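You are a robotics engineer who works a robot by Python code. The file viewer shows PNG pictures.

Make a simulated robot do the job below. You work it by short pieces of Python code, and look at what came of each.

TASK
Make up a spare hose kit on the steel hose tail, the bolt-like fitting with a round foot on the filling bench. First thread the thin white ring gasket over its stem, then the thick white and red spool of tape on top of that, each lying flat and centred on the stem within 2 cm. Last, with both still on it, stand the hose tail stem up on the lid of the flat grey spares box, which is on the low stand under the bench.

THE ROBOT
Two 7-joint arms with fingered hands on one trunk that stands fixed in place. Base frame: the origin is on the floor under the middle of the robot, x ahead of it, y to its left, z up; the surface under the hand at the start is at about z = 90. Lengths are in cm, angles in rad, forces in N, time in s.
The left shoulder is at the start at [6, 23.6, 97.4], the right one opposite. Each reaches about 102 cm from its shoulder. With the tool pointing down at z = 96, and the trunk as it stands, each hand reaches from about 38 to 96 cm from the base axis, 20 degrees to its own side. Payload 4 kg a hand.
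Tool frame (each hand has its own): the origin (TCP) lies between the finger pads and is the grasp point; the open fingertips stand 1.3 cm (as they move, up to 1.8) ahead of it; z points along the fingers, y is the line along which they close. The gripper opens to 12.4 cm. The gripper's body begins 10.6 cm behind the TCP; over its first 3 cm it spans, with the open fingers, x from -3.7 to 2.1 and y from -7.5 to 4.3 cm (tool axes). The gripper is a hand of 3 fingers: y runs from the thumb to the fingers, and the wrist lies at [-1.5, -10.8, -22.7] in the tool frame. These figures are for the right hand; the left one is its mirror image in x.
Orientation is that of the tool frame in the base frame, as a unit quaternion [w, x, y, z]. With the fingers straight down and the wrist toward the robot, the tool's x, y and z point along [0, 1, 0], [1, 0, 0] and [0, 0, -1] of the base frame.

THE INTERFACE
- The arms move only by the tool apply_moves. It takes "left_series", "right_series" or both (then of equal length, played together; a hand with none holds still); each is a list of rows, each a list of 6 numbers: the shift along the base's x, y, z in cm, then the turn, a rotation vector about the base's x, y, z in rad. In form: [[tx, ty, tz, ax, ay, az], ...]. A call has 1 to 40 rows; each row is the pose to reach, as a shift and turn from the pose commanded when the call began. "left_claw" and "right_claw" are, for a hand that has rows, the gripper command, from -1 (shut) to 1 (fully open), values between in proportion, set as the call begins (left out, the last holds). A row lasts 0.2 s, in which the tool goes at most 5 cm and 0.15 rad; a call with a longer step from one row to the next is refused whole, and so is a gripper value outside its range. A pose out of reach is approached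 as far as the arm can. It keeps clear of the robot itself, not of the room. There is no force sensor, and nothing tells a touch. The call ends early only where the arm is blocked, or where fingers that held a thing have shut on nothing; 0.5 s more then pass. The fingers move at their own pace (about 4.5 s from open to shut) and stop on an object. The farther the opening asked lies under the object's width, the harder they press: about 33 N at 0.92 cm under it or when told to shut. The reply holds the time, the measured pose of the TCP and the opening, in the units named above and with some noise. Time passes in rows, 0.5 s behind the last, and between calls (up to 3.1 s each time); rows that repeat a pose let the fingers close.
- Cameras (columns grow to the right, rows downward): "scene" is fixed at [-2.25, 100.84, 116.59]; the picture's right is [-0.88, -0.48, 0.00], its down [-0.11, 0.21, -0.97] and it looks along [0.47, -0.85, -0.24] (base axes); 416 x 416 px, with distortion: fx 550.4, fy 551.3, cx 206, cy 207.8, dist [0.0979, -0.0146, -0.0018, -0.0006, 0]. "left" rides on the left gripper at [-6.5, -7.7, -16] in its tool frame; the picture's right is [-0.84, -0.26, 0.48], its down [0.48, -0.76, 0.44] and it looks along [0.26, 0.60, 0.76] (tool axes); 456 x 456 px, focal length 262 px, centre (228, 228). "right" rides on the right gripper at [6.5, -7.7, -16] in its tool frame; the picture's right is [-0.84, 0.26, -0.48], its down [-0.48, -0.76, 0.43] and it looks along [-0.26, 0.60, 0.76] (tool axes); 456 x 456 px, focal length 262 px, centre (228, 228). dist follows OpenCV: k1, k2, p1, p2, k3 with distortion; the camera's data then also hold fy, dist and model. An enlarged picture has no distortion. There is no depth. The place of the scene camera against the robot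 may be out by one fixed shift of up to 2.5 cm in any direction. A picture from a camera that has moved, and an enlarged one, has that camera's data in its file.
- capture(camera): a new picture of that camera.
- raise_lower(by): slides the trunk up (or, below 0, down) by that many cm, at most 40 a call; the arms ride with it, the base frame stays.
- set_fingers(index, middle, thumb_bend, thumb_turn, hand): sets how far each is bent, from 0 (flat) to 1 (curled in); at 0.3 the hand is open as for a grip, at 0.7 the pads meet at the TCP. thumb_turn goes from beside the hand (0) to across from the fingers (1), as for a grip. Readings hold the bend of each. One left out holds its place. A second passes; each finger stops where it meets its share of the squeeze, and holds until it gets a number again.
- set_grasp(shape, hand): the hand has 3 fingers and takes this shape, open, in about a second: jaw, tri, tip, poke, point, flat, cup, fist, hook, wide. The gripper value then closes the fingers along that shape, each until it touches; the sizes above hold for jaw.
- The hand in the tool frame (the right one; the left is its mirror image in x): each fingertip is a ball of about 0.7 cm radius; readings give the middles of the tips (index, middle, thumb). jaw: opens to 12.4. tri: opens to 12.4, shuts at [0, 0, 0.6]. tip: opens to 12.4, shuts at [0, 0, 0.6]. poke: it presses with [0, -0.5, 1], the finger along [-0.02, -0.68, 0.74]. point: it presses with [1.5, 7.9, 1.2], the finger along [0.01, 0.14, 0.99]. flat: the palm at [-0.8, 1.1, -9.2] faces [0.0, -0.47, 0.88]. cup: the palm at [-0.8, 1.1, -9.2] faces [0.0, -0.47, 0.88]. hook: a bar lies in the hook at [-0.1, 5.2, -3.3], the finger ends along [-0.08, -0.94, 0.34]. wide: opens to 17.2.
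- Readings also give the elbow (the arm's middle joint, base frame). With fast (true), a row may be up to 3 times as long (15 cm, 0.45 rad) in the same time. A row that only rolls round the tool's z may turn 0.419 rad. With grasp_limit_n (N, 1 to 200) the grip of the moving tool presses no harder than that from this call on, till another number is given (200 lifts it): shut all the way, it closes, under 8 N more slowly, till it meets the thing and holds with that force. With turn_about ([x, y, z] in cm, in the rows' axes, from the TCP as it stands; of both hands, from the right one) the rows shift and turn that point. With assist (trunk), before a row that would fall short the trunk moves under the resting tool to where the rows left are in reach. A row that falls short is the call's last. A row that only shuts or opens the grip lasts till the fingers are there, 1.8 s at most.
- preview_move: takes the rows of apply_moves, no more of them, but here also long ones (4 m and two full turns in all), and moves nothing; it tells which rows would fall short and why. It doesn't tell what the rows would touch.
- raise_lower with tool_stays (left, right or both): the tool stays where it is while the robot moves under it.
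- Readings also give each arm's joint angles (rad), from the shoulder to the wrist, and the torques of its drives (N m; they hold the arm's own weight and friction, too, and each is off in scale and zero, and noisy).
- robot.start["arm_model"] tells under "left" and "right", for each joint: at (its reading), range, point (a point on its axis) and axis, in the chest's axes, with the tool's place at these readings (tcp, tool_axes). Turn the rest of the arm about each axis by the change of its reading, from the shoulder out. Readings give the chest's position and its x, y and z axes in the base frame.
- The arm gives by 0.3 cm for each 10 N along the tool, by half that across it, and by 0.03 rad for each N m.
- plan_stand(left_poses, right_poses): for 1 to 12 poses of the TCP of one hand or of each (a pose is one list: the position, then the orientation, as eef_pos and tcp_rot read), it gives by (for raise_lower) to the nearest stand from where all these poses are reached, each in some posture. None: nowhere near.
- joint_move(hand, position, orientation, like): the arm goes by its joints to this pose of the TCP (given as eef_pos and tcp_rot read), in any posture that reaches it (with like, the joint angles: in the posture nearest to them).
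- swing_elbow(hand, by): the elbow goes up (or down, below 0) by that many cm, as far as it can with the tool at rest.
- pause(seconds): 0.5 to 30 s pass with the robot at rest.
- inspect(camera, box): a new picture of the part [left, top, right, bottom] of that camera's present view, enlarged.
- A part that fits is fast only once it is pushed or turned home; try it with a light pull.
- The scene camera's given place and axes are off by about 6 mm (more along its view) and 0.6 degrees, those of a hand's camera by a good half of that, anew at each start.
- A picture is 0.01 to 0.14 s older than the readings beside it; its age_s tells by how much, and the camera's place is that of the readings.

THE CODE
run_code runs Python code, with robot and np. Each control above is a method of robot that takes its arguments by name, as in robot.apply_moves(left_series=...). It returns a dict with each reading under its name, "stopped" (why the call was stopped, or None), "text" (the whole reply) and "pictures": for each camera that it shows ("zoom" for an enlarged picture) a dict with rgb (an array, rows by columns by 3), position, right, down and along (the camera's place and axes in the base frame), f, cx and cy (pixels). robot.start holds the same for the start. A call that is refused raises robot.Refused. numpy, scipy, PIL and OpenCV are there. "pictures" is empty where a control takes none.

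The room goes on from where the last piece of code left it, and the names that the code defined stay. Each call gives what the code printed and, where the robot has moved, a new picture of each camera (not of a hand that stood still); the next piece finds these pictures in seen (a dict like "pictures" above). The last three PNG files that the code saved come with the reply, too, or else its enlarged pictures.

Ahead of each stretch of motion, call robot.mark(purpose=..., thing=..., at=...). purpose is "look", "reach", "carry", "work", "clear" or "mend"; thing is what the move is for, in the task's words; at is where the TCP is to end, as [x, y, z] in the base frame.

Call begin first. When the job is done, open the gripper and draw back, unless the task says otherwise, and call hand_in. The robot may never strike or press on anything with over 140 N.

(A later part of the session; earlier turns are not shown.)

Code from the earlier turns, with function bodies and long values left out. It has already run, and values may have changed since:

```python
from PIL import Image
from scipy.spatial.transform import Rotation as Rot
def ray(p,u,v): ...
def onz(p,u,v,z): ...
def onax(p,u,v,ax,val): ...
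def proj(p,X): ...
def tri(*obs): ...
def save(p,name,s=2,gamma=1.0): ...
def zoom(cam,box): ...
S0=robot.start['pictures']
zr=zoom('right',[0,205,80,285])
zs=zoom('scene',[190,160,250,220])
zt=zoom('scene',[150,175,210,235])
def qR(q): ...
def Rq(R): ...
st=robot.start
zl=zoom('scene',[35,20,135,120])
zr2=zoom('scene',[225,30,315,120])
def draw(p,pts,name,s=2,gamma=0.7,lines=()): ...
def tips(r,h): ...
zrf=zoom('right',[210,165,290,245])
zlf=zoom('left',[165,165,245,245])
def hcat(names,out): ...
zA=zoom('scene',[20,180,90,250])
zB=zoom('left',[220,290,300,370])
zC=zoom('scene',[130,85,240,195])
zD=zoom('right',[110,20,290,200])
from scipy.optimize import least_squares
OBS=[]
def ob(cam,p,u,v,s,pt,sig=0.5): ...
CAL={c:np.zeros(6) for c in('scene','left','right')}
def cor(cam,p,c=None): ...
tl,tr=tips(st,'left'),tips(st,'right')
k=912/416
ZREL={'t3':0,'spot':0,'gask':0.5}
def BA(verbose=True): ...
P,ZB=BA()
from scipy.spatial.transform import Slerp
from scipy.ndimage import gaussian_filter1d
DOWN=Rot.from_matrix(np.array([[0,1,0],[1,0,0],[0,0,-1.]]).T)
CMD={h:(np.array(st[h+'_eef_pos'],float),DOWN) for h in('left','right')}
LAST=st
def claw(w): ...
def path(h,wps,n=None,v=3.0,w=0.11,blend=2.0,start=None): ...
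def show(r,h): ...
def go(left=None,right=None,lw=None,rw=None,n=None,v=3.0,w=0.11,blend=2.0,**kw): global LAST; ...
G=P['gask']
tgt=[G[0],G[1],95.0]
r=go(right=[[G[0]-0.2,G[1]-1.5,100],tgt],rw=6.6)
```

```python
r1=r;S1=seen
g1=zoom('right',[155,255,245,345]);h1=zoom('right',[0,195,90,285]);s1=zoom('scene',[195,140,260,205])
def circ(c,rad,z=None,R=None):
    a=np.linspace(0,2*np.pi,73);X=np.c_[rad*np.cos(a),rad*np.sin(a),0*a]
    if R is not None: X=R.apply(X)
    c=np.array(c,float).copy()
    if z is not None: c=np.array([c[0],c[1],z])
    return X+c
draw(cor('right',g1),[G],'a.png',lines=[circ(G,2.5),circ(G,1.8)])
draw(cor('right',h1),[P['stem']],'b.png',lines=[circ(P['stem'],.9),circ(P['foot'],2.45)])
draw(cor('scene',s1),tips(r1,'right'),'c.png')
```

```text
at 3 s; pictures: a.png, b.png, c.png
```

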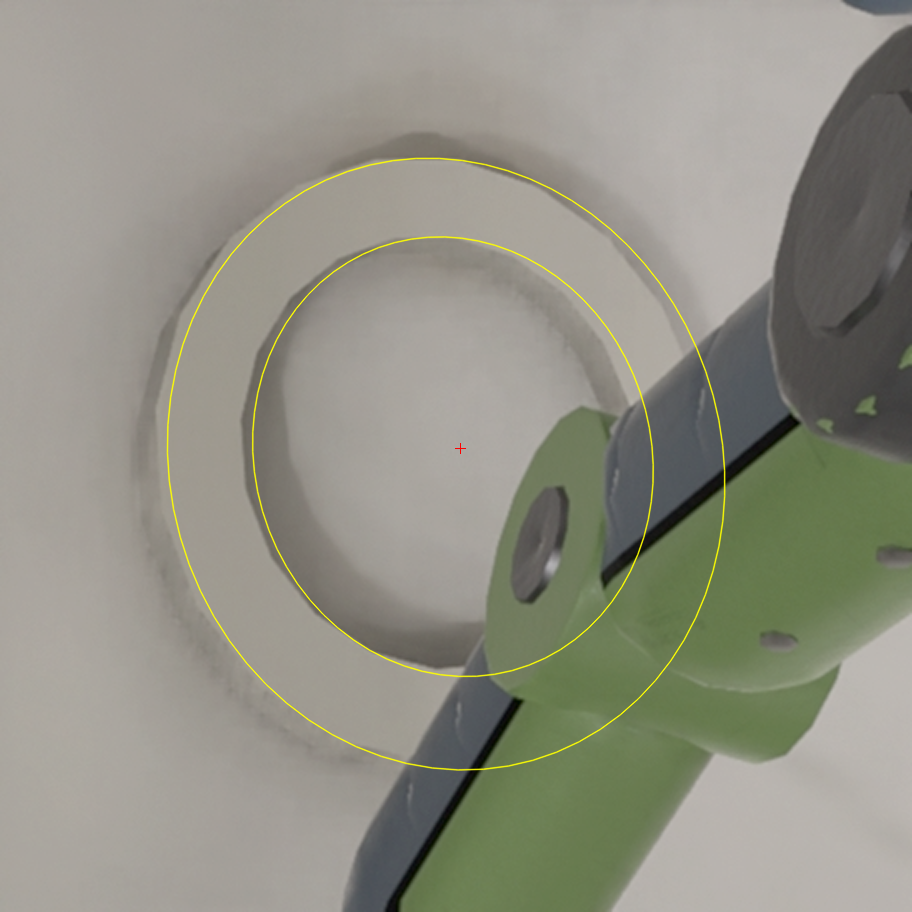

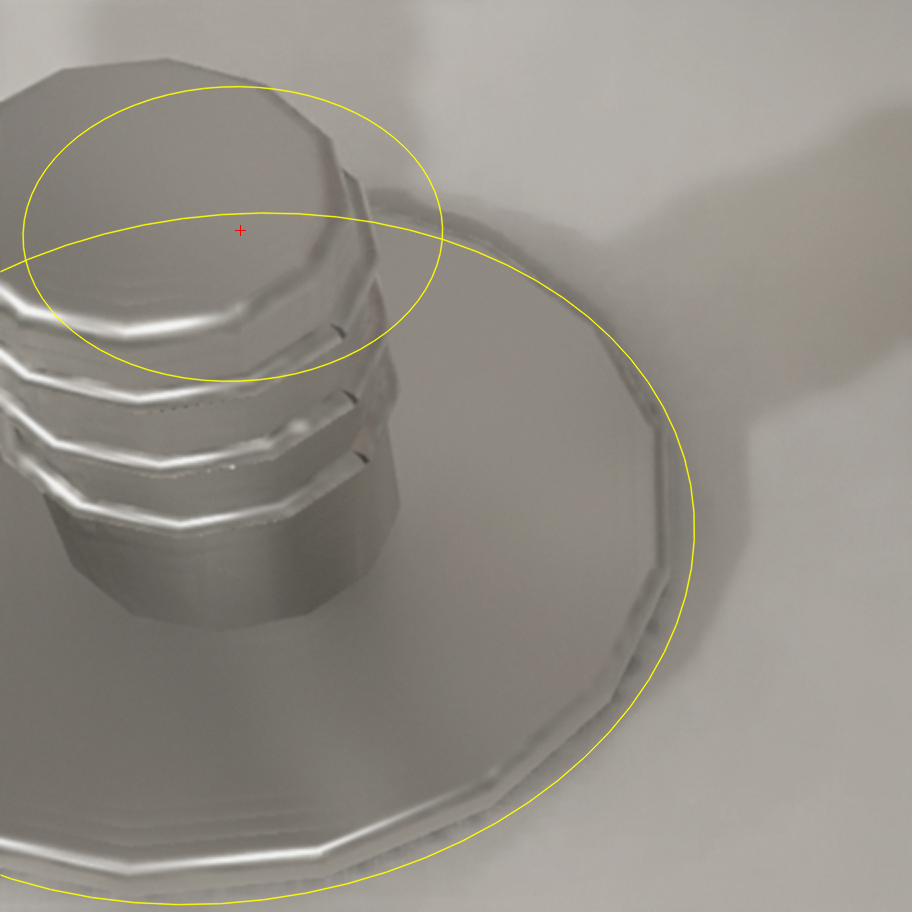

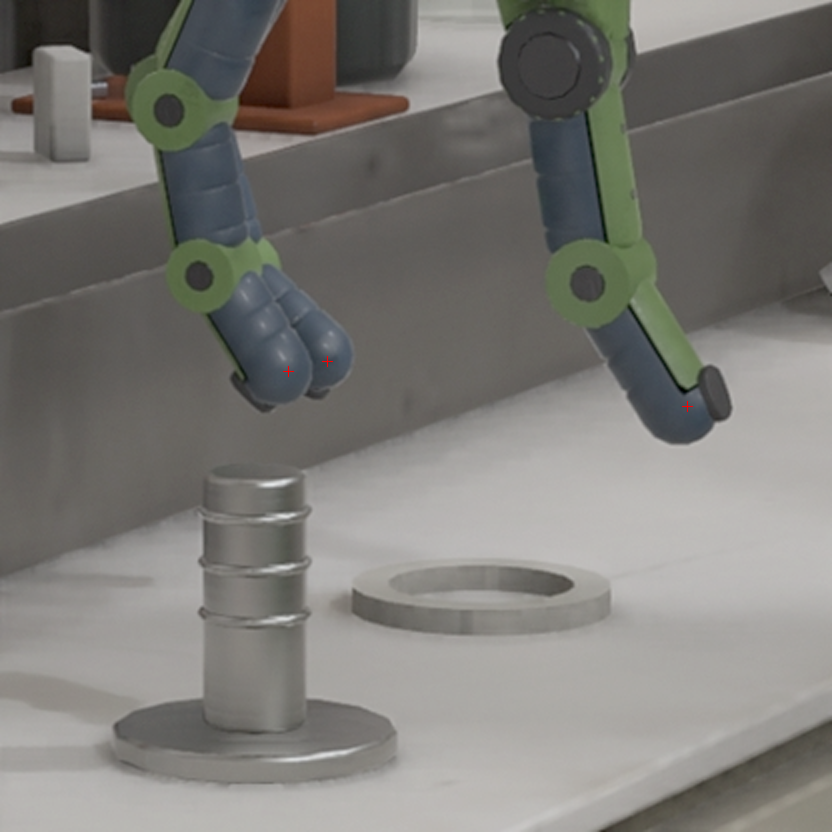

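```python
def fitc(p,pts,s,z,rad=None):
    X=np.array([onz(p,(u+.5)/s-.5,(v+.5)/s-.5,z)[:2] for u,v in pts])
    f=lambda x:np.linalg.norm(X-x[:2],axis=1)-(rad or x[2])
    o=least_squares(f,[*X.mean(0),2.]);c=np.r_[o.x[:2],z]
    return c,(rad or o.x[2]),np.abs(o.fun).max()
def obc(cam,p,pts,s,z,name,sig=0.5):
    q=cor(cam,p);c,rad,e=fitc(q,pts,s,z);print(name,c,round(rad,3),round(e,3));u=proj(q,c);OBS.append((cam,p,u[0],u[1],name,sig))
obc('right',g1,[(241,420),(254,352),(291,296),(345,255),(412,238),(480,243),(545,275),(600,328),(630,400),(450,667),(385,659),(316,616),(270,555),(246,485)],2,90.6,'gask')
print(fitc(cor('right',g1),[(156,410),(176,315),(226,238),(302,183),(388,158),(485,165),(575,210),(655,290),(410,760),(345,740),(262,685),(200,600),(164,510)],2,90.6))
obc('right',h1,[(0,101),(62,69),(168,59),(268,85),(332,140),(342,210),(312,275),(238,320),(128,337),(24,318)],2,94.95,'stem')
obc('right',h1,[(44,498),(70,565),(130,613),(218,631),(306,615),(371,570),(401,505)],2,90.55,'foot')
print(fitc(cor('right',h1),[(0,846),(130,875),(322,858),(494,780),(617,685),(667,565),(660,425),(598,322),(478,240)],2,90.55))
t1=tips(r1,'right')
ob('scene',s1,277,369,2,t1[0]);ob('scene',s1,319,355,2,t1[1]);ob('scene',s1,682,408,2,t1[2])
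P,ZB=BA()
```

```text
gask [ 57.12 -17.93  90.6 ] 1.786 0.032
(array([ 57.13, -17.92,  90.6 ]), np.float64(2.4797381218032033), np.float64(0.030379586863814367))
stem [55.21 -5.02 94.95] 0.856 0.015
foot [55.26 -4.94 90.55] 0.937 0.023
(array([55.19, -5.09, 90.55]), np.float64(2.420193449415216), np.float64(0.03966065949656539))
scene [-0.71 -1.04  0.47] [-0.05 -0.25 -0.13]
left [0.29 0.03 0.18] [0.02 0.01 0.15]
right [ 0.06  0.25 -0.34] [ 0.17 -0.07 -0.21]
bench 90.15577053505031 0.08084164396552548 cost 10.69594967242449 max 1.4878111728091776 32
b2 [ 94.03 -32.69  93.02] [0.23 0.17 0.18]
foot [55.09 -4.93 90.62] [0.09 0.1  0.09]
gask [ 57.   -17.94  90.65] [0.09 0.08 0.09]
n1 [ 91.05 -30.15 103.32] [0.21 0.13 0.15]
n2 [ 91.07 -38.26 103.34] [0.24 0.16 0.16]
spool [56.88  7.04 91.56] [0.31 0.47 0.1 ]
spot [67.49 34.75 90.14] [0.14 0.14 0.09]
stem [55.06 -5.   95.02] [0.08 0.11 0.09]
t1 [71.93 31.36 95.23] [0.13 0.12 0.11]
t2 [66.   31.35 95.24] [0.13 0.12 0.11]
t3 [66.   31.35 90.15] [0.14 0.13 0.09]
at 3 s; pictures: none, as the robot has not moved
```

```python
CMD['right']=(CMD['right'][0]+[-0.14,0,0.02],DOWN)
G=P['gask']
robot.mark(purpose='reach',thing='thin white ring gasket',at=[G[0],G[1]+0.04,91.52])
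r=go(right=[[G[0],G[1]+0.04,91.52]],n=5)
def grip(h,w,lim,n=3):
    global LAST
    r=robot.apply_moves(**{h+'_series':[[0]*6]*n,h+'_claw':claw(w)},grasp_limit_n=lim);LAST=r;show(r,h);print(r[h+'_bend']);return r
r=grip('right',0,8,2)
s2=zoom('scene',[200,150,260,210]);g2=zoom('right',[140,230,280,370])
save(s2,'a.png',2,0.7);save(g2,'b.png',2,0.7)
```

```text
t 4.6 stopped None
right pos [ 56.78 -17.76  91.43] err [-0.22  0.14 -0.09] roterr deg [0.08 0.08 0.  ] w 6.65
 tips tool [[0.73, 3.94, 0.51], [-0.85, 3.92, 0.55], [-0.04, -4.09, 0.61]] 
 tips base [[60.72, -17.03, 90.92], [60.7, -18.61, 90.87], [52.69, -17.8, 90.83]]
 q [-0.079, 0.216, 0.18, 2.149, -1.243, 0.487, 1.18] tau [-4.03, -12.94, 4.57, -7.15, -0.4, -0.49, 0.11] elbow [18.38, -34.88, 133.65] chest [0.16, 0.01, 97.34]
t 6.2 stopped None
right pos [ 56.89 -17.74  91.53] err [-0.11  0.16  0.01] roterr deg [0.16 0.   0.  ] w 4.3
 tips tool [[0.82, 2.56, 0.38], [-0.92, 3.0, 0.46], [0.06, -2.78, 0.77]] 
 tips base [[59.45, -16.92, 91.15], [59.89, -18.66, 91.07], [54.11, -17.68, 90.76]]
 q [-0.079, 0.215, 0.18, 2.149, -1.243, 0.489, 1.18] tau [-3.01, -12.05, 3.9, -6.87, -0.46, -0.28, 0.18] elbow [18.38, -34.88, 133.65] chest [0.14, 0.02, 97.35]
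[0.58, 0.55, 0.56, 1.0]
at 6 s; pictures: scene, right, a.png, b.png
```

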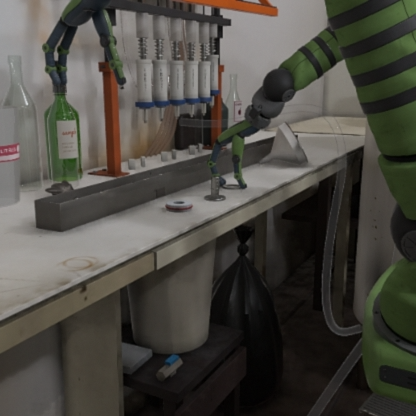

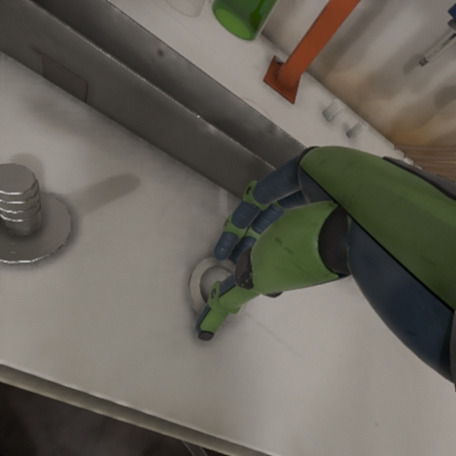

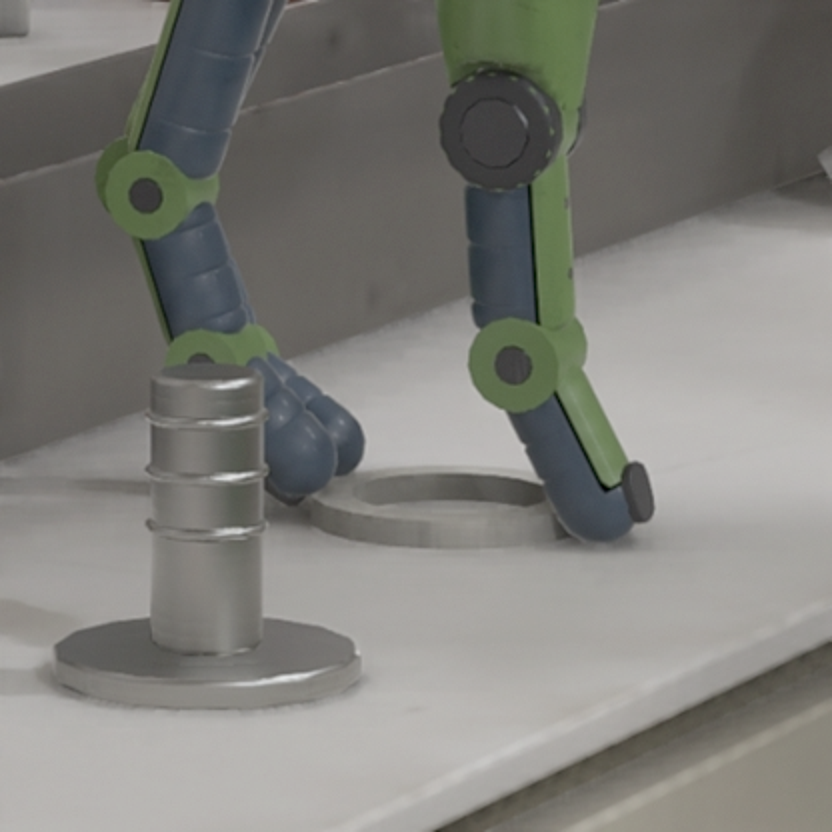

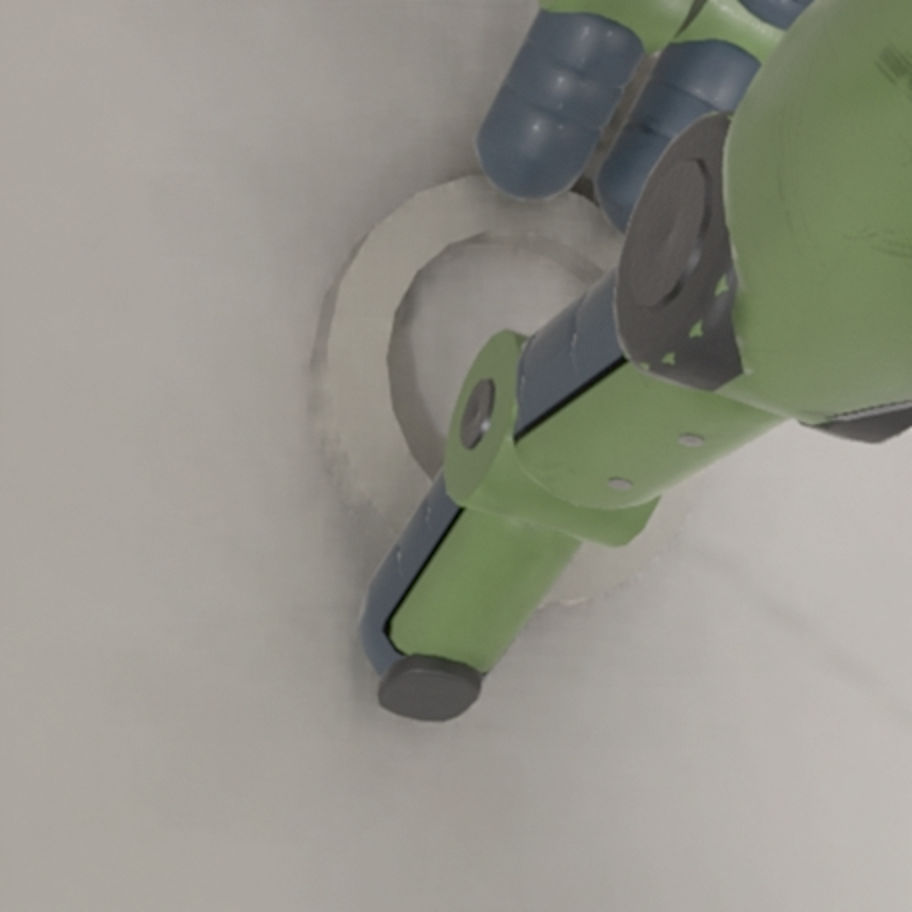

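```python
ST=(P['stem']+P['foot'])/2
robot.mark(purpose='carry',thing='thin white ring gasket',at=[ST[0],ST[1],92.1])
c=CMD['right'][0]
r=go(right=[c+[0,0,3.0]],n=5)
s2=zoom('scene',[200,145,260,205]);g2=zoom('right',[140,230,280,370])
save(s2,'a.png',2,0.7);save(g2,'b.png',2,0.7)
```

```text
t 7.5 stopped stopped in row 5 (right hand): the held thing left the tool; the commanded pose is now the measured one
right pos [ 56.98 -17.89  94.22] err [-0.02  0.01 -0.3 ] roterr deg [0.16 0.   0.  ] w 2.54
 tips tool [[0.81, 2.08, 0.52], [-0.87, 2.4, 0.56], [-0.05, -1.73, 0.77]] 
 tips base [[59.06, -17.08, 93.7], [59.38, -18.76, 93.66], [55.25, -17.94, 93.45]]
 q [-0.07, 0.182, 0.209, 2.112, -1.117, 0.529, 1.054] tau [-3.09, -12.99, 5.09, -7.83, -0.27, -0.38, 0.09] elbow [16.8, -35.09, 133.89] chest [0.15, 0.01, 97.34]
t: 7.5
left_eef_pos: [65.44, 22.55, 116.04]
left_tcp_rot: [0.0, 0.707, 0.707, -0.001]
left_gripper_width: 12.33
left_shape: jaw
left_bend: [0.3, 0.3, 0.3, 0.98]
left_fingertips: [[-0.83, 6.86, 0.48], [0.91, 6.94, 0.51], [0.04, -6.91, 0.31]]
left_joint angles: [-0.234, 0.236, 0.051, 1.401, -0.555, 0.99, 0.349]
left_joint torques: [-6.06, -14.28, 3.61, -8.57, -0.08, -0.74, 0.05]
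left_elbow: [18.65, 33.77, 133.81]
right_eef_pos: [56.98, -17.89, 94.22]
right_tcp_rot: [-0.001, 0.707, 0.707, 0.001]
right_gripper_width: 2.54
right_shape: jaw
right_bend: [0.61, 0.59, 0.64, 1.0]
right_fingertips: [[0.81, 2.08, 0.52], [-0.87, 2.4, 0.56], [-0.05, -1.73, 0.77]]
right_joint angles: [-0.07, 0.182, 0.209, 2.112, -1.117, 0.529, 1.054]
right_joint torques: [-3.09, -12.99, 5.09, -7.83, -0.27, -0.38, 0.09]
right_elbow: [16.8, -35.09, 133.89]
right joints allow a turn about the tool's z of: [3.316, -0.175]
trunk travel left (down, up): [-33.7, 25.3]
chest position: [0.15, 0.01, 97.34]
chest axes: [[1.0, 0.0, -0.0016], [0.0, 1.0, 0.0], [0.0016, 0.0, 1.0]]
stopped in row 5 (right hand): the held thing left the tool; the commanded pose is now the measured one
at 7 s; pictures: scene, right, a.png, b.png
```

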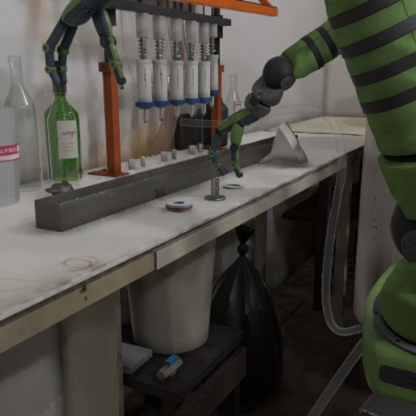

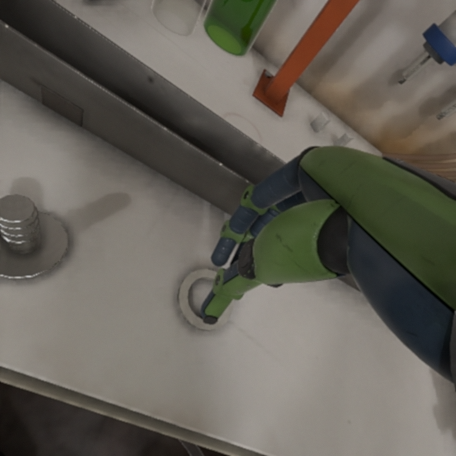

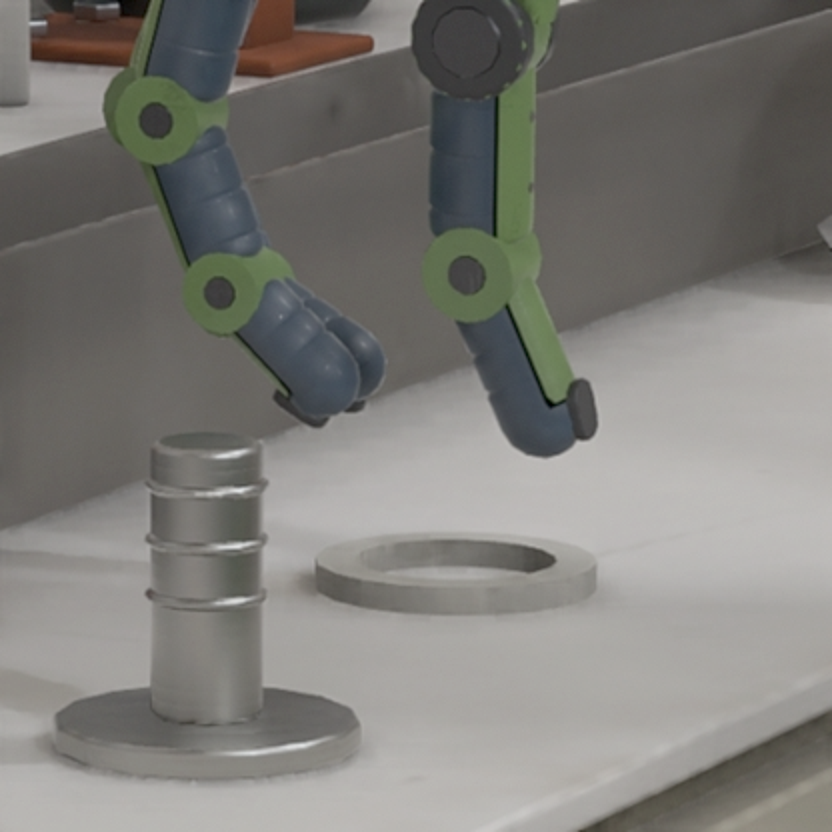

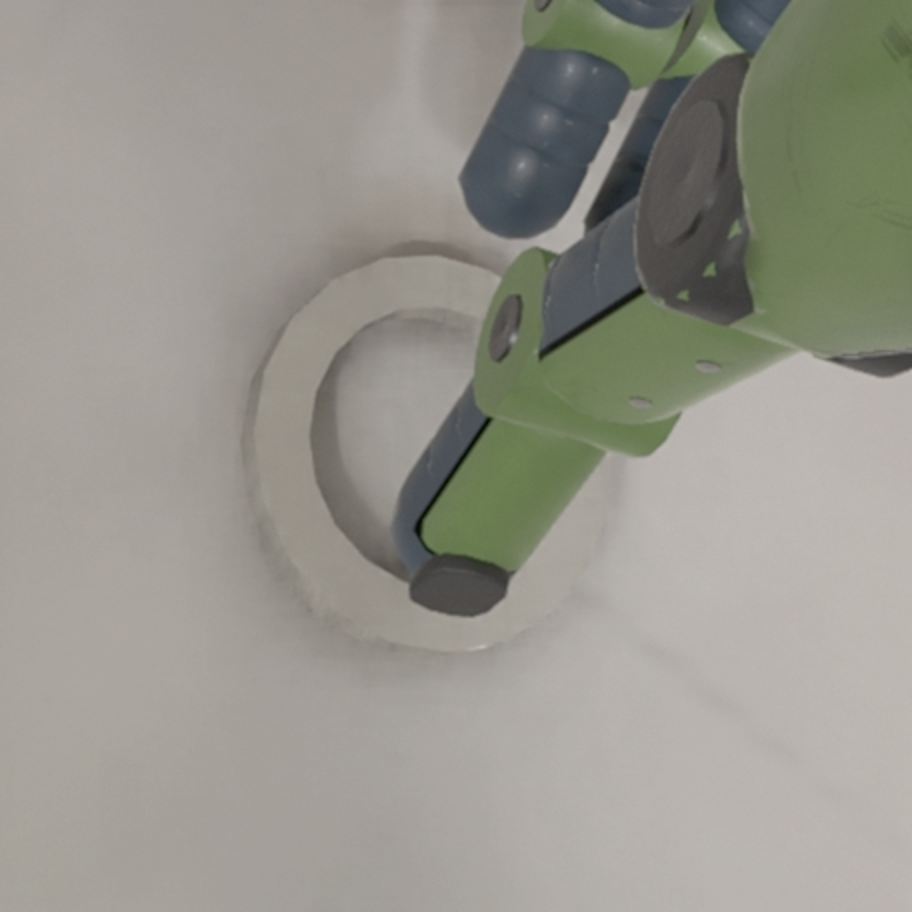

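```python
CMD['right']=(np.array(r['right_eef_pos']),DOWN)
robot.mark(purpose='mend',thing='thin white ring gasket',at=[G[0]-2.1,G[1],91.5])
r=robot.set_fingers(index=0.365,middle=0.365,thumb_bend=0.64,hand='right');LAST=r;show(r,'right');print(r['right_bend'])
s2=zoom('scene',[195,145,255,205]);g2=zoom('right',[140,200,280,340])
draw(cor('scene',s2),tips(r,'right'),'a.png',lines=[circ(G,2.48),circ(G,1.79)]);draw(cor('right',g2),tips(r,'right'),'b.png',lines=[circ(G,2.48),circ(G,1.79)])
```

```text
t 8.9 stopped None
right pos [ 56.98 -17.9   94.25] err [ 0.   -0.01  0.03] roterr deg [ 0.16  0.   -0.08] w 4.29
 tips tool [[0.69, 4.04, 0.87], [-0.95, 4.11, 0.7], [-0.15, -1.71, 0.8]] 
 tips base [[61.02, -17.21, 93.38], [61.09, -18.85, 93.55], [55.27, -18.05, 93.45]]
 q [-0.07, 0.18, 0.209, 2.11, -1.115, 0.529, 1.052] tau [-3.31, -12.73, 4.7, -7.64, -0.39, -0.49, 0.14] elbow [16.98, -34.95, 133.77] chest [0.16, 0.01, 97.34]
[0.47, 0.47, 0.64, 1.0]
at 9 s; pictures: scene, right, a.png, b.png
```

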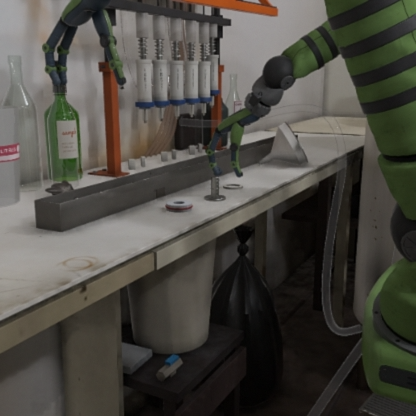

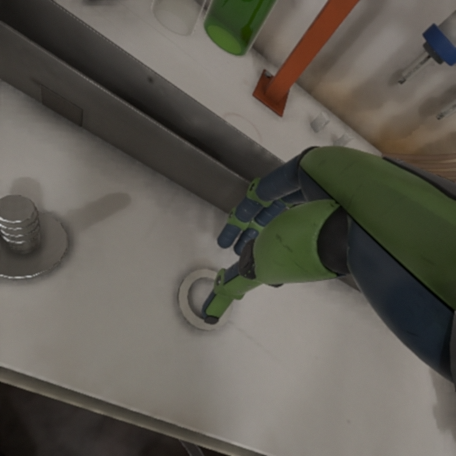

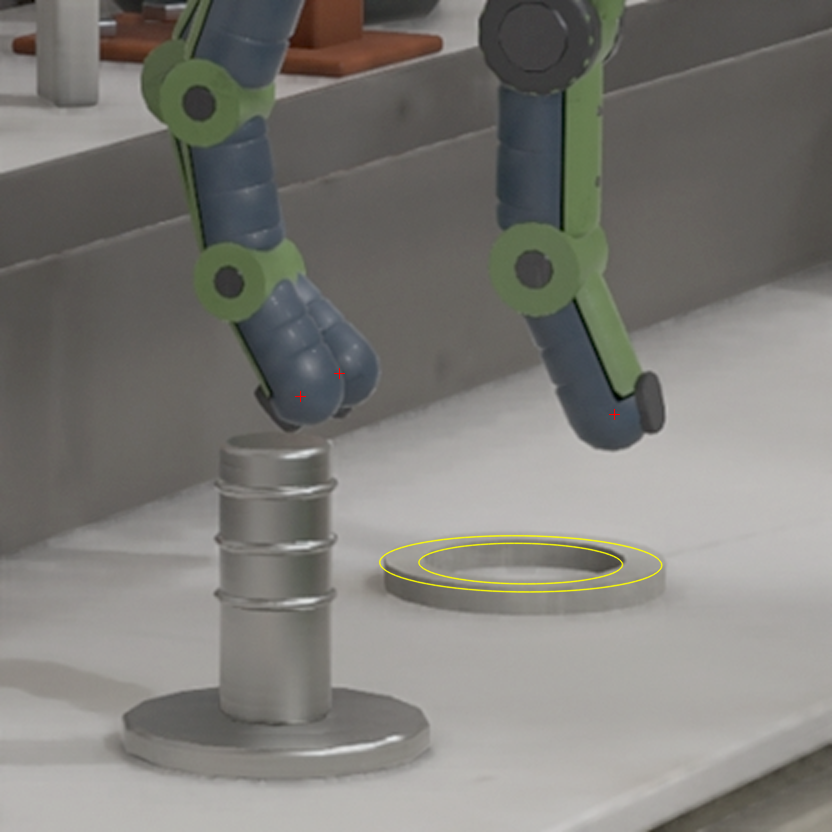

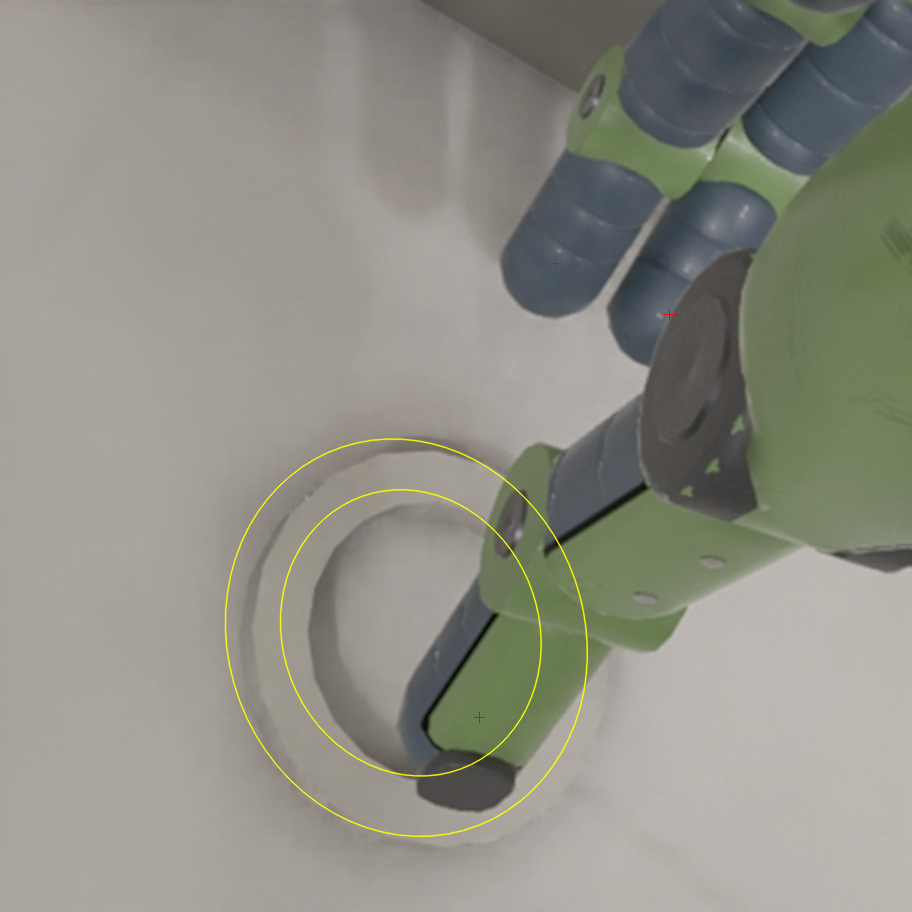

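```python
G,rad,e=fitc(cor('right',g2),[(253,620),(265,560),(300,500),(365,458),(420,450),(480,462),(262,700),(310,785),(400,840),(470,846),(540,820),(590,760)],2,90.62);print(G,rad,e)
robot.mark(purpose='mend',thing='thin white ring gasket',at=[G[0]-2.1,G[1],91.6])
r=go(right=[[G[0]-2.0,G[1]+0.05,93.2],[G[0]-2.05,G[1]+0.05,92.1]],n=7,blend=0.5)
s2=zoom('scene',[200,150,260,210]);g2=zoom('right',[140,200,280,340])
draw(cor('scene',s2),tips(r,'right'),'a.png',lines=[circ(G,2.48),circ(G,1.79)]);draw(cor('right',g2),tips(r,'right'),'b.png',lines=[circ(G,2.48),circ(G,1.79)])
```

```text
[ 57.02 -18.34  90.62] 2.501056263012026 0.021318582834148447
t 10.7 stopped None
right pos [ 55.05 -18.2   92.13] err [0.08 0.09 0.03] roterr deg [0.08 0.08 0.  ] w 6.23
 tips tool [[0.81, 5.98, 0.53], [-0.98, 5.97, 0.55], [-0.15, -1.71, 0.8]] 
 tips base [[61.03, -17.39, 91.59], [61.02, -19.18, 91.57], [53.34, -18.35, 91.33]]
 q [-0.077, 0.164, 0.183, 2.196, -1.223, 0.485, 1.168] tau [-2.76, -12.21, 4.45, -7.08, -0.45, -0.52, 0.11] elbow [16.09, -35.44, 134.41] chest [0.16, 0.01, 97.34]
at 11 s; pictures: scene, right, a.png, b.png
```

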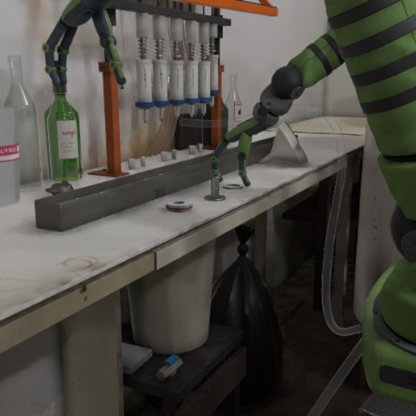

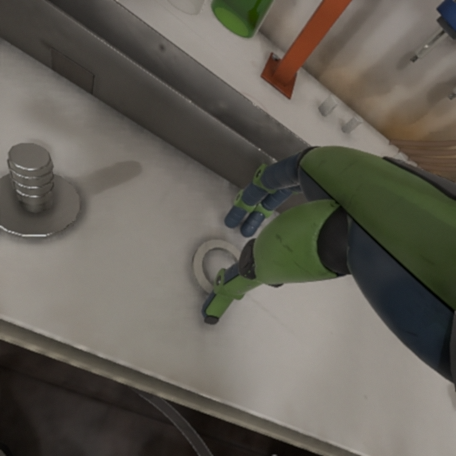

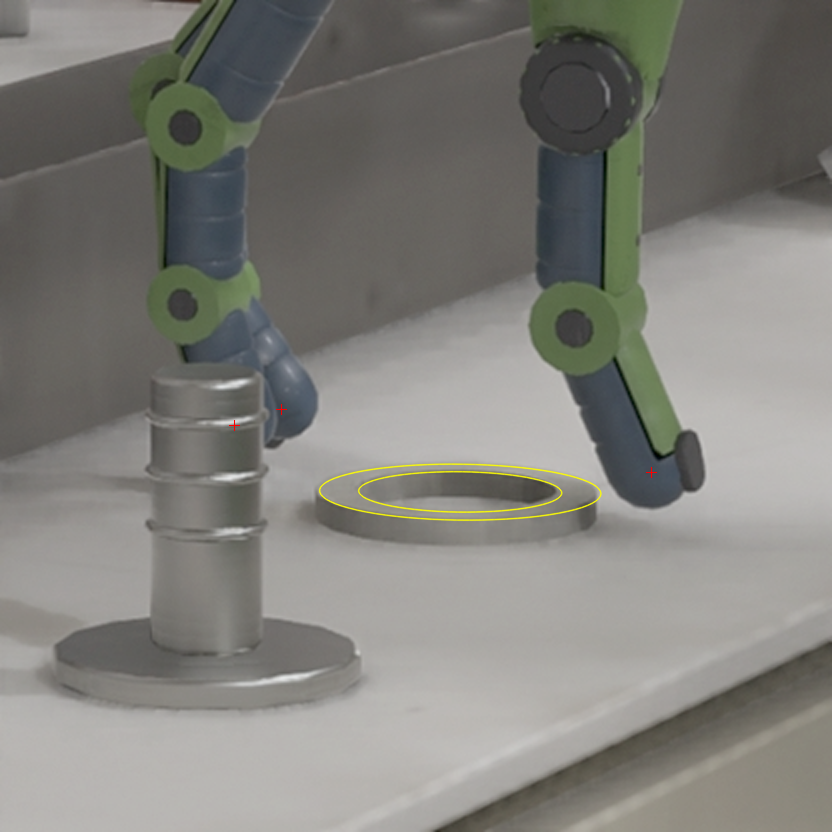

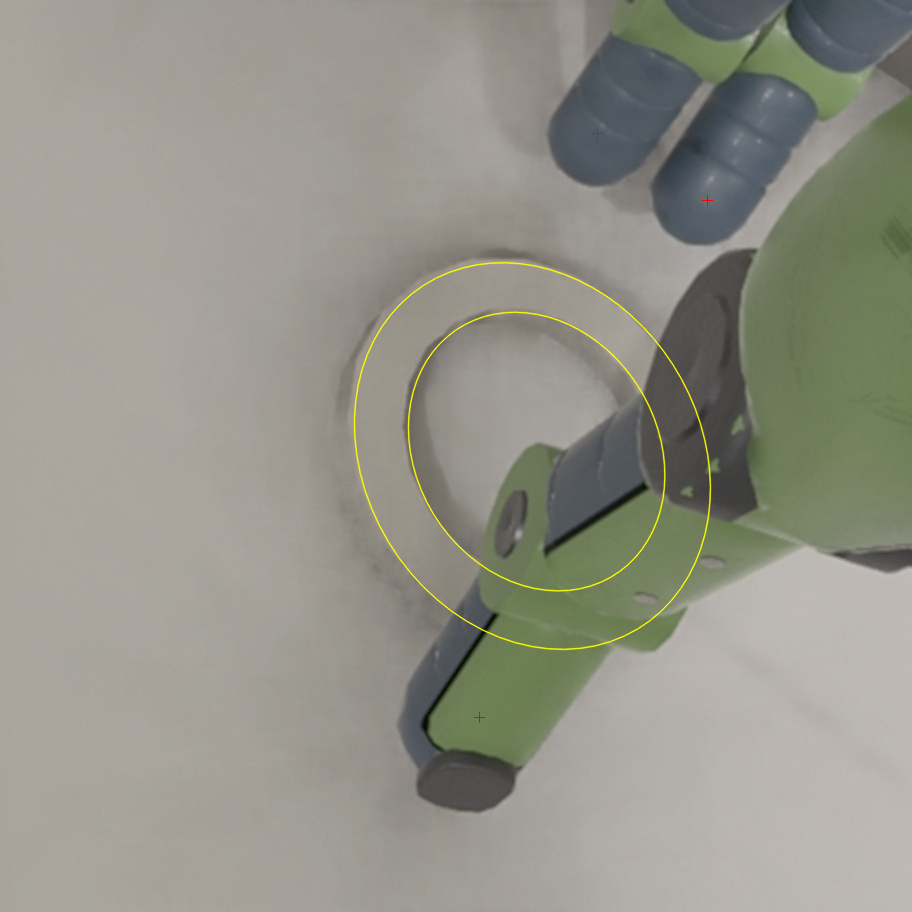

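```python
RG=Rot.from_rotvec([0,0.05,0])*DOWN
r=go(right=[([G[0]-2.05,G[1]+0.03,91.6],RG)],n=3)
r=robot.set_fingers(index=0.47,middle=0.47,thumb_bend=0.70,hand='right');LAST=r;show(r,'right');print(r['right_bend'])
s2=zoom('scene',[200,150,260,210]);g2=zoom('right',[140,200,280,340])
draw(cor('scene',s2),tips(r,'right'),'a.png');draw(cor('right',g2),tips(r,'right'),'b.png',lines=[circ(G,2.48),circ(G,1.79)])
```

```text
t 11.9 stopped None
right pos [ 54.97 -18.27  91.53] err [-0.    0.04 -0.07] roterr deg [0.   0.05 0.  ] w 6.23
 tips tool [[0.81, 5.98, 0.53], [-0.98, 5.97, 0.55], [-0.15, -1.71, 0.8]] 
 tips base [[60.92, -17.46, 90.7], [60.9, -19.25, 90.68], [53.22, -18.42, 90.82]]
 q [-0.061, 0.185, 0.194, 2.168, -1.131, 0.51, 1.075] tau [-2.72, -11.47, 4.57, -7.41, -0.28, -0.24, 0.07] elbow [16.89, -35.52, 134.0] chest [0.15, 0.02, 97.35]
t 13.3 stopped None
right pos [ 54.96 -18.27  91.56] err [-0.01  0.04 -0.04] roterr deg [0.   0.05 0.  ] w 4.21
 tips tool [[0.99, 4.8, 0.62], [-0.94, 5.37, 0.5], [0.13, -0.79, 0.67]] 
 tips base [[59.72, -17.28, 90.7], [60.3, -19.21, 90.79], [54.14, -18.14, 90.93]]
 q [-0.061, 0.185, 0.194, 2.166, -1.131, 0.511, 1.075] tau [-2.73, -11.82, 4.43, -6.79, -0.2, -0.26, 0.03] elbow [17.16, -35.58, 133.95] chest [0.15, 0.02, 97.35]
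[0.43, 0.4, 0.69, 1.0]
at 13 s; pictures: scene, right, a.png, b.png
```

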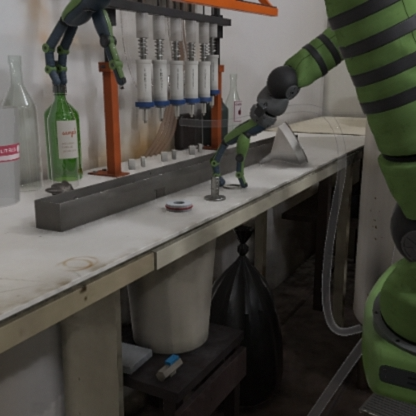

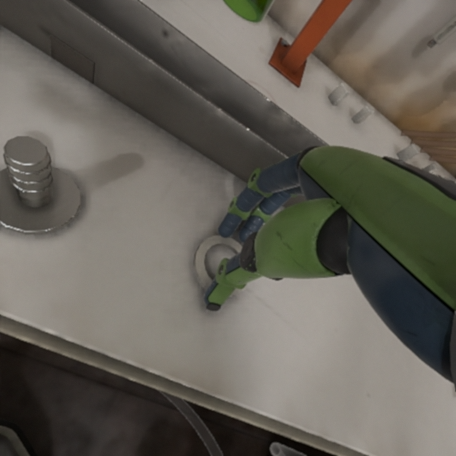

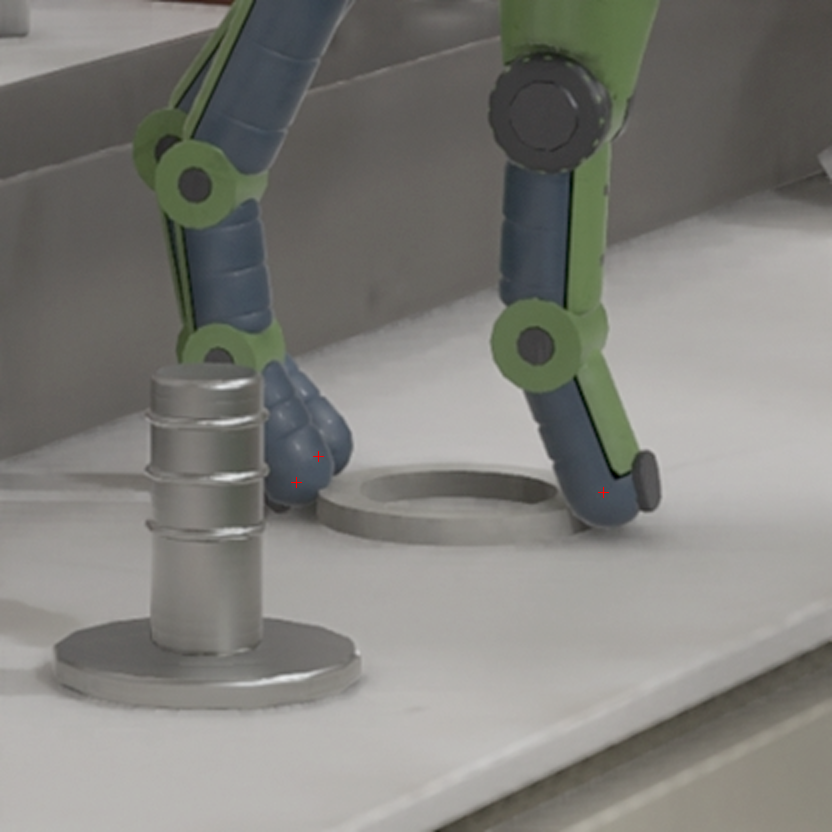

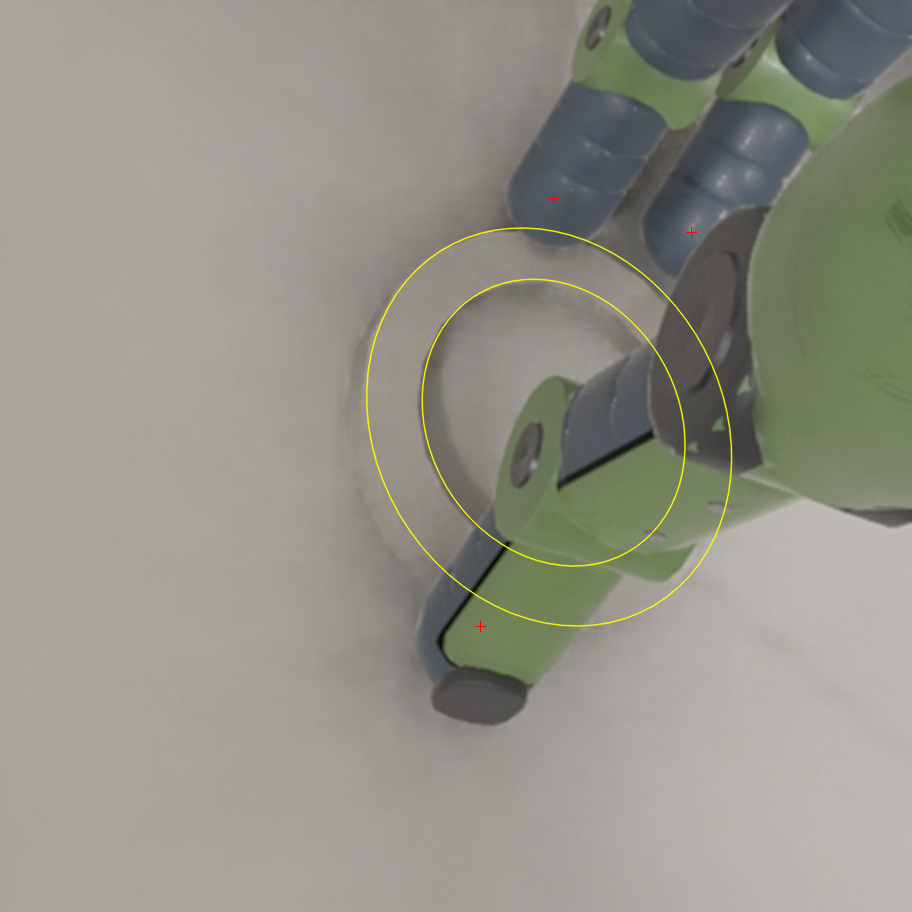

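```python
robot.mark(purpose='carry',thing='thin white ring gasket',at=[ST[0]-2.05,ST[1],92.1])
def rows(h,rr,**kw):
    global LAST
    rr=[list(map(float,x))+[0]*(6-len(x)) for x in rr]
    r=robot.apply_moves(**{h+'_series':rr},**kw);LAST=r
    CMD[h]=(CMD[h][0]+rr[-1][:3],Rot.from_rotvec(rr[-1][3:])*CMD[h][1])
    if r['stopped']: CMD[h]=(np.array(r[h+'_eef_pos']),qR(r[h+'_tcp_rot']))
    show(r,h);return r
r=rows('right',[[0,0,z] for z in (0.08,0.2,0.4,0.8,1.4,2.0)])
s2=zoom('scene',[200,150,260,210]);g2=zoom('right',[140,200,280,340])
draw(cor('scene',s2),tips(r,'right'),'a.png');draw(cor('right',g2),tips(r,'right'),'b.png',lines=[circ(G+[0,0,2],2.48),circ(G+[0,0,2],1.79)])
```

```text
t 15.0 stopped None
right pos [ 55.04 -18.32  93.68] err [ 0.07 -0.01  0.08] roterr deg [0.   0.05 0.  ] w 3.61
 tips tool [[0.97, 4.34, 0.65], [-0.94, 5.37, 0.5], [0.06, -0.8, 0.74]] 
 tips base [[59.34, -17.35, 92.81], [60.38, -19.26, 92.91], [54.2, -18.26, 92.98]]
 q [-0.058, 0.161, 0.216, 2.136, -1.042, 0.548, 0.988] tau [-2.77, -12.49, 4.67, -7.95, -0.27, -0.4, 0.1] elbow [16.03, -35.22, 134.18] chest [0.15, 0.01, 97.34]
at 15 s; pictures: scene, right, a.png, b.png
```

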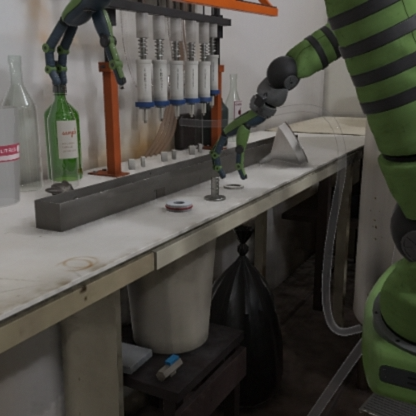

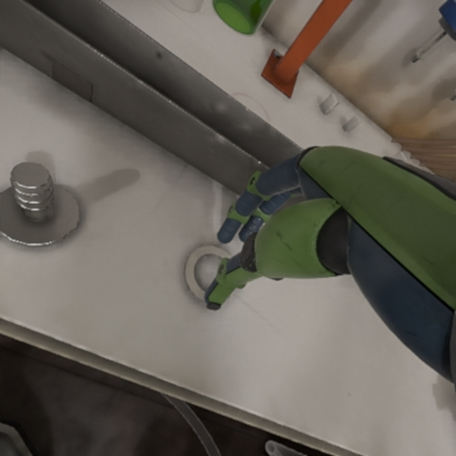

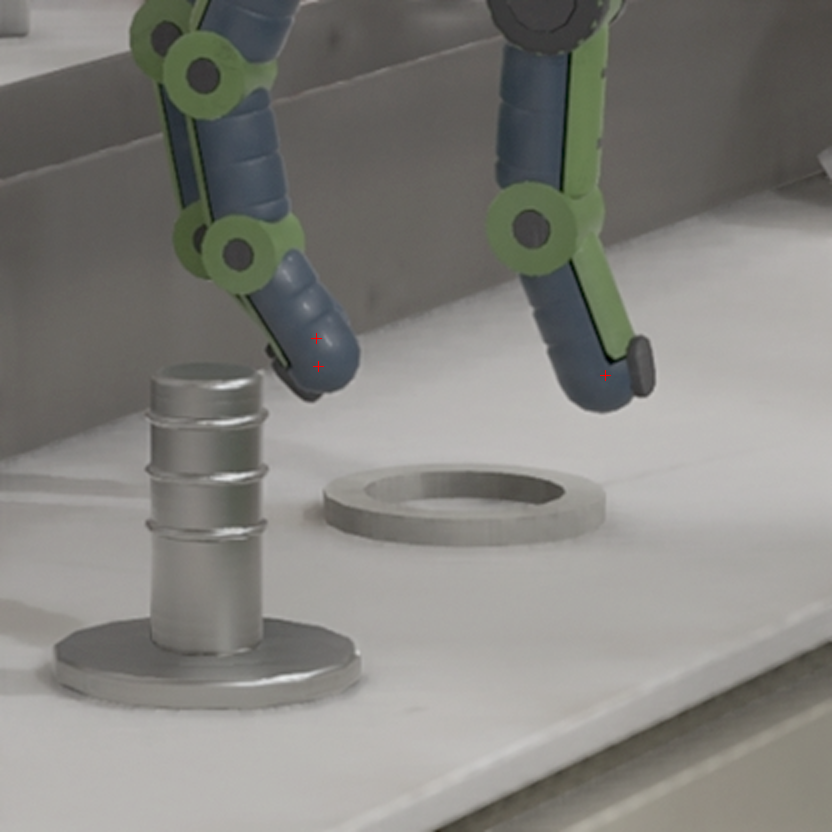

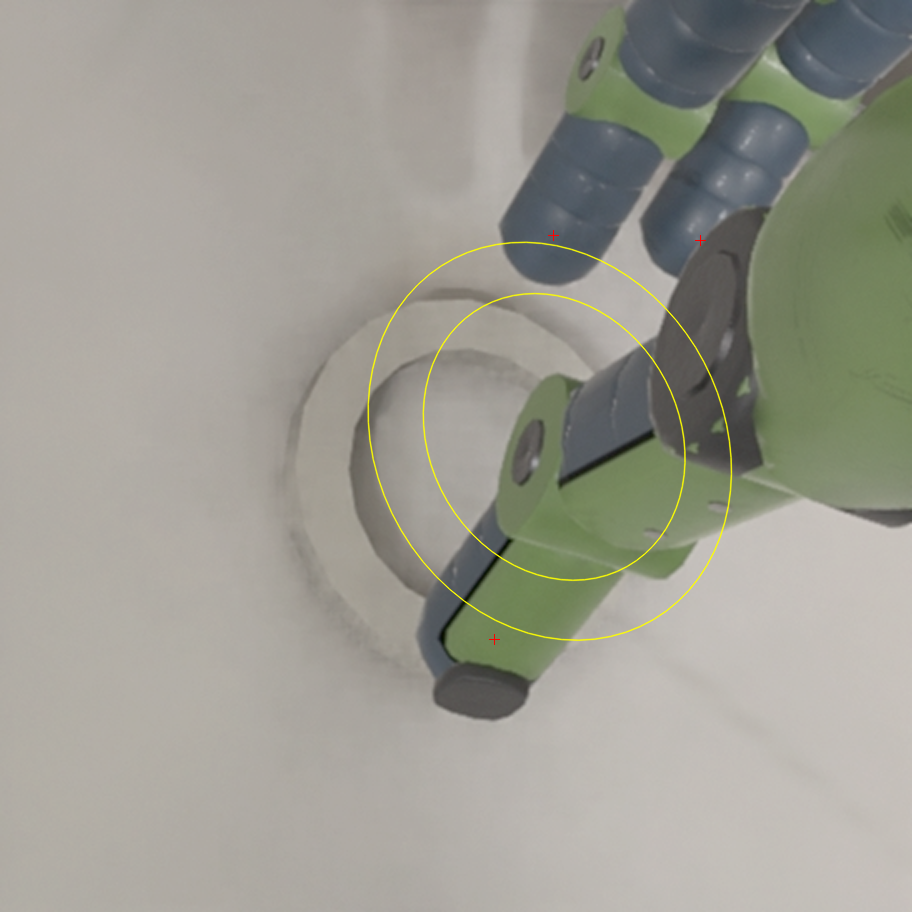

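```python
G,rad,e=fitc(cor('right',g2),[(296,455),(305,400),(340,345),(385,312),(440,298),(495,305),(550,330),(595,368),(303,530),(335,600),(390,655)],2,90.62);print(G,rad,e)
robot.mark(purpose='mend',thing='thin white ring gasket',at=[G[0]-3.3,G[1],91.5])
r=robot.set_fingers(index=0.30,middle=0.30,thumb_bend=0.745,hand='right');LAST=r;show(r,'right');print(r['right_bend'])
r=go(right=[([G[0]-3.3,G[1]+0.03,92.7],Rot.from_rotvec([0,0.01,0])*DOWN)],n=4);print(r['right_bend'])
s2=zoom('scene',[200,150,260,210]);g2=zoom('right',[140,200,280,340])
draw(cor('scene',s2),tips(r,'right'),'a.png',lines=[circ(G,2.48),circ(G,1.79)]);draw(cor('right',g2),tips(r,'right'),'b.png',lines=[circ(G,2.48),circ(G,1.79)])
```

```text
[ 56.87 -18.28  90.62] 2.5518139350426723 0.03134250835866803
t 16.3 stopped None
right pos [ 55.04 -18.33  93.69] err [ 0.07 -0.02  0.09] roterr deg [0.   0.05 0.  ] w 4.66
 tips tool [[0.77, 6.27, 0.45], [-0.95, 6.79, 0.53], [0.21, 0.24, 0.76]] 
 tips base [[61.28, -17.56, 92.92], [61.79, -19.28, 92.82], [55.24, -18.12, 92.92]]
 q [-0.058, 0.161, 0.215, 2.136, -1.042, 0.548, 0.988] tau [-3.12, -12.35, 4.54, -7.61, -0.42, -0.51, 0.14] elbow [15.89, -35.35, 134.4] chest [0.15, 0.01, 97.34]
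[0.34, 0.3, 0.73, 1.0]
t 17.6 stopped None
right pos [ 53.67 -18.19  92.51] err [ 0.1   0.06 -0.19] roterr deg [0.   0.24 0.  ] w 5.22
 tips tool [[0.77, 6.86, 0.49], [-0.95, 6.79, 0.53], [0.21, 0.24, 0.76]] 
 tips base [[60.52, -17.42, 91.92], [60.45, -19.14, 91.88], [53.9, -17.98, 91.75]]
 q [-0.077, 0.133, 0.194, 2.215, -1.173, 0.503, 1.129] tau [-3.26, -11.13, 4.21, -7.56, -0.47, -0.4, 0.12] elbow [15.11, -35.59, 134.44] chest [0.15, 0.01, 97.34]
[0.3, 0.3, 0.73, 1.0]
at 18 s; pictures: scene, right, a.png, b.png
```

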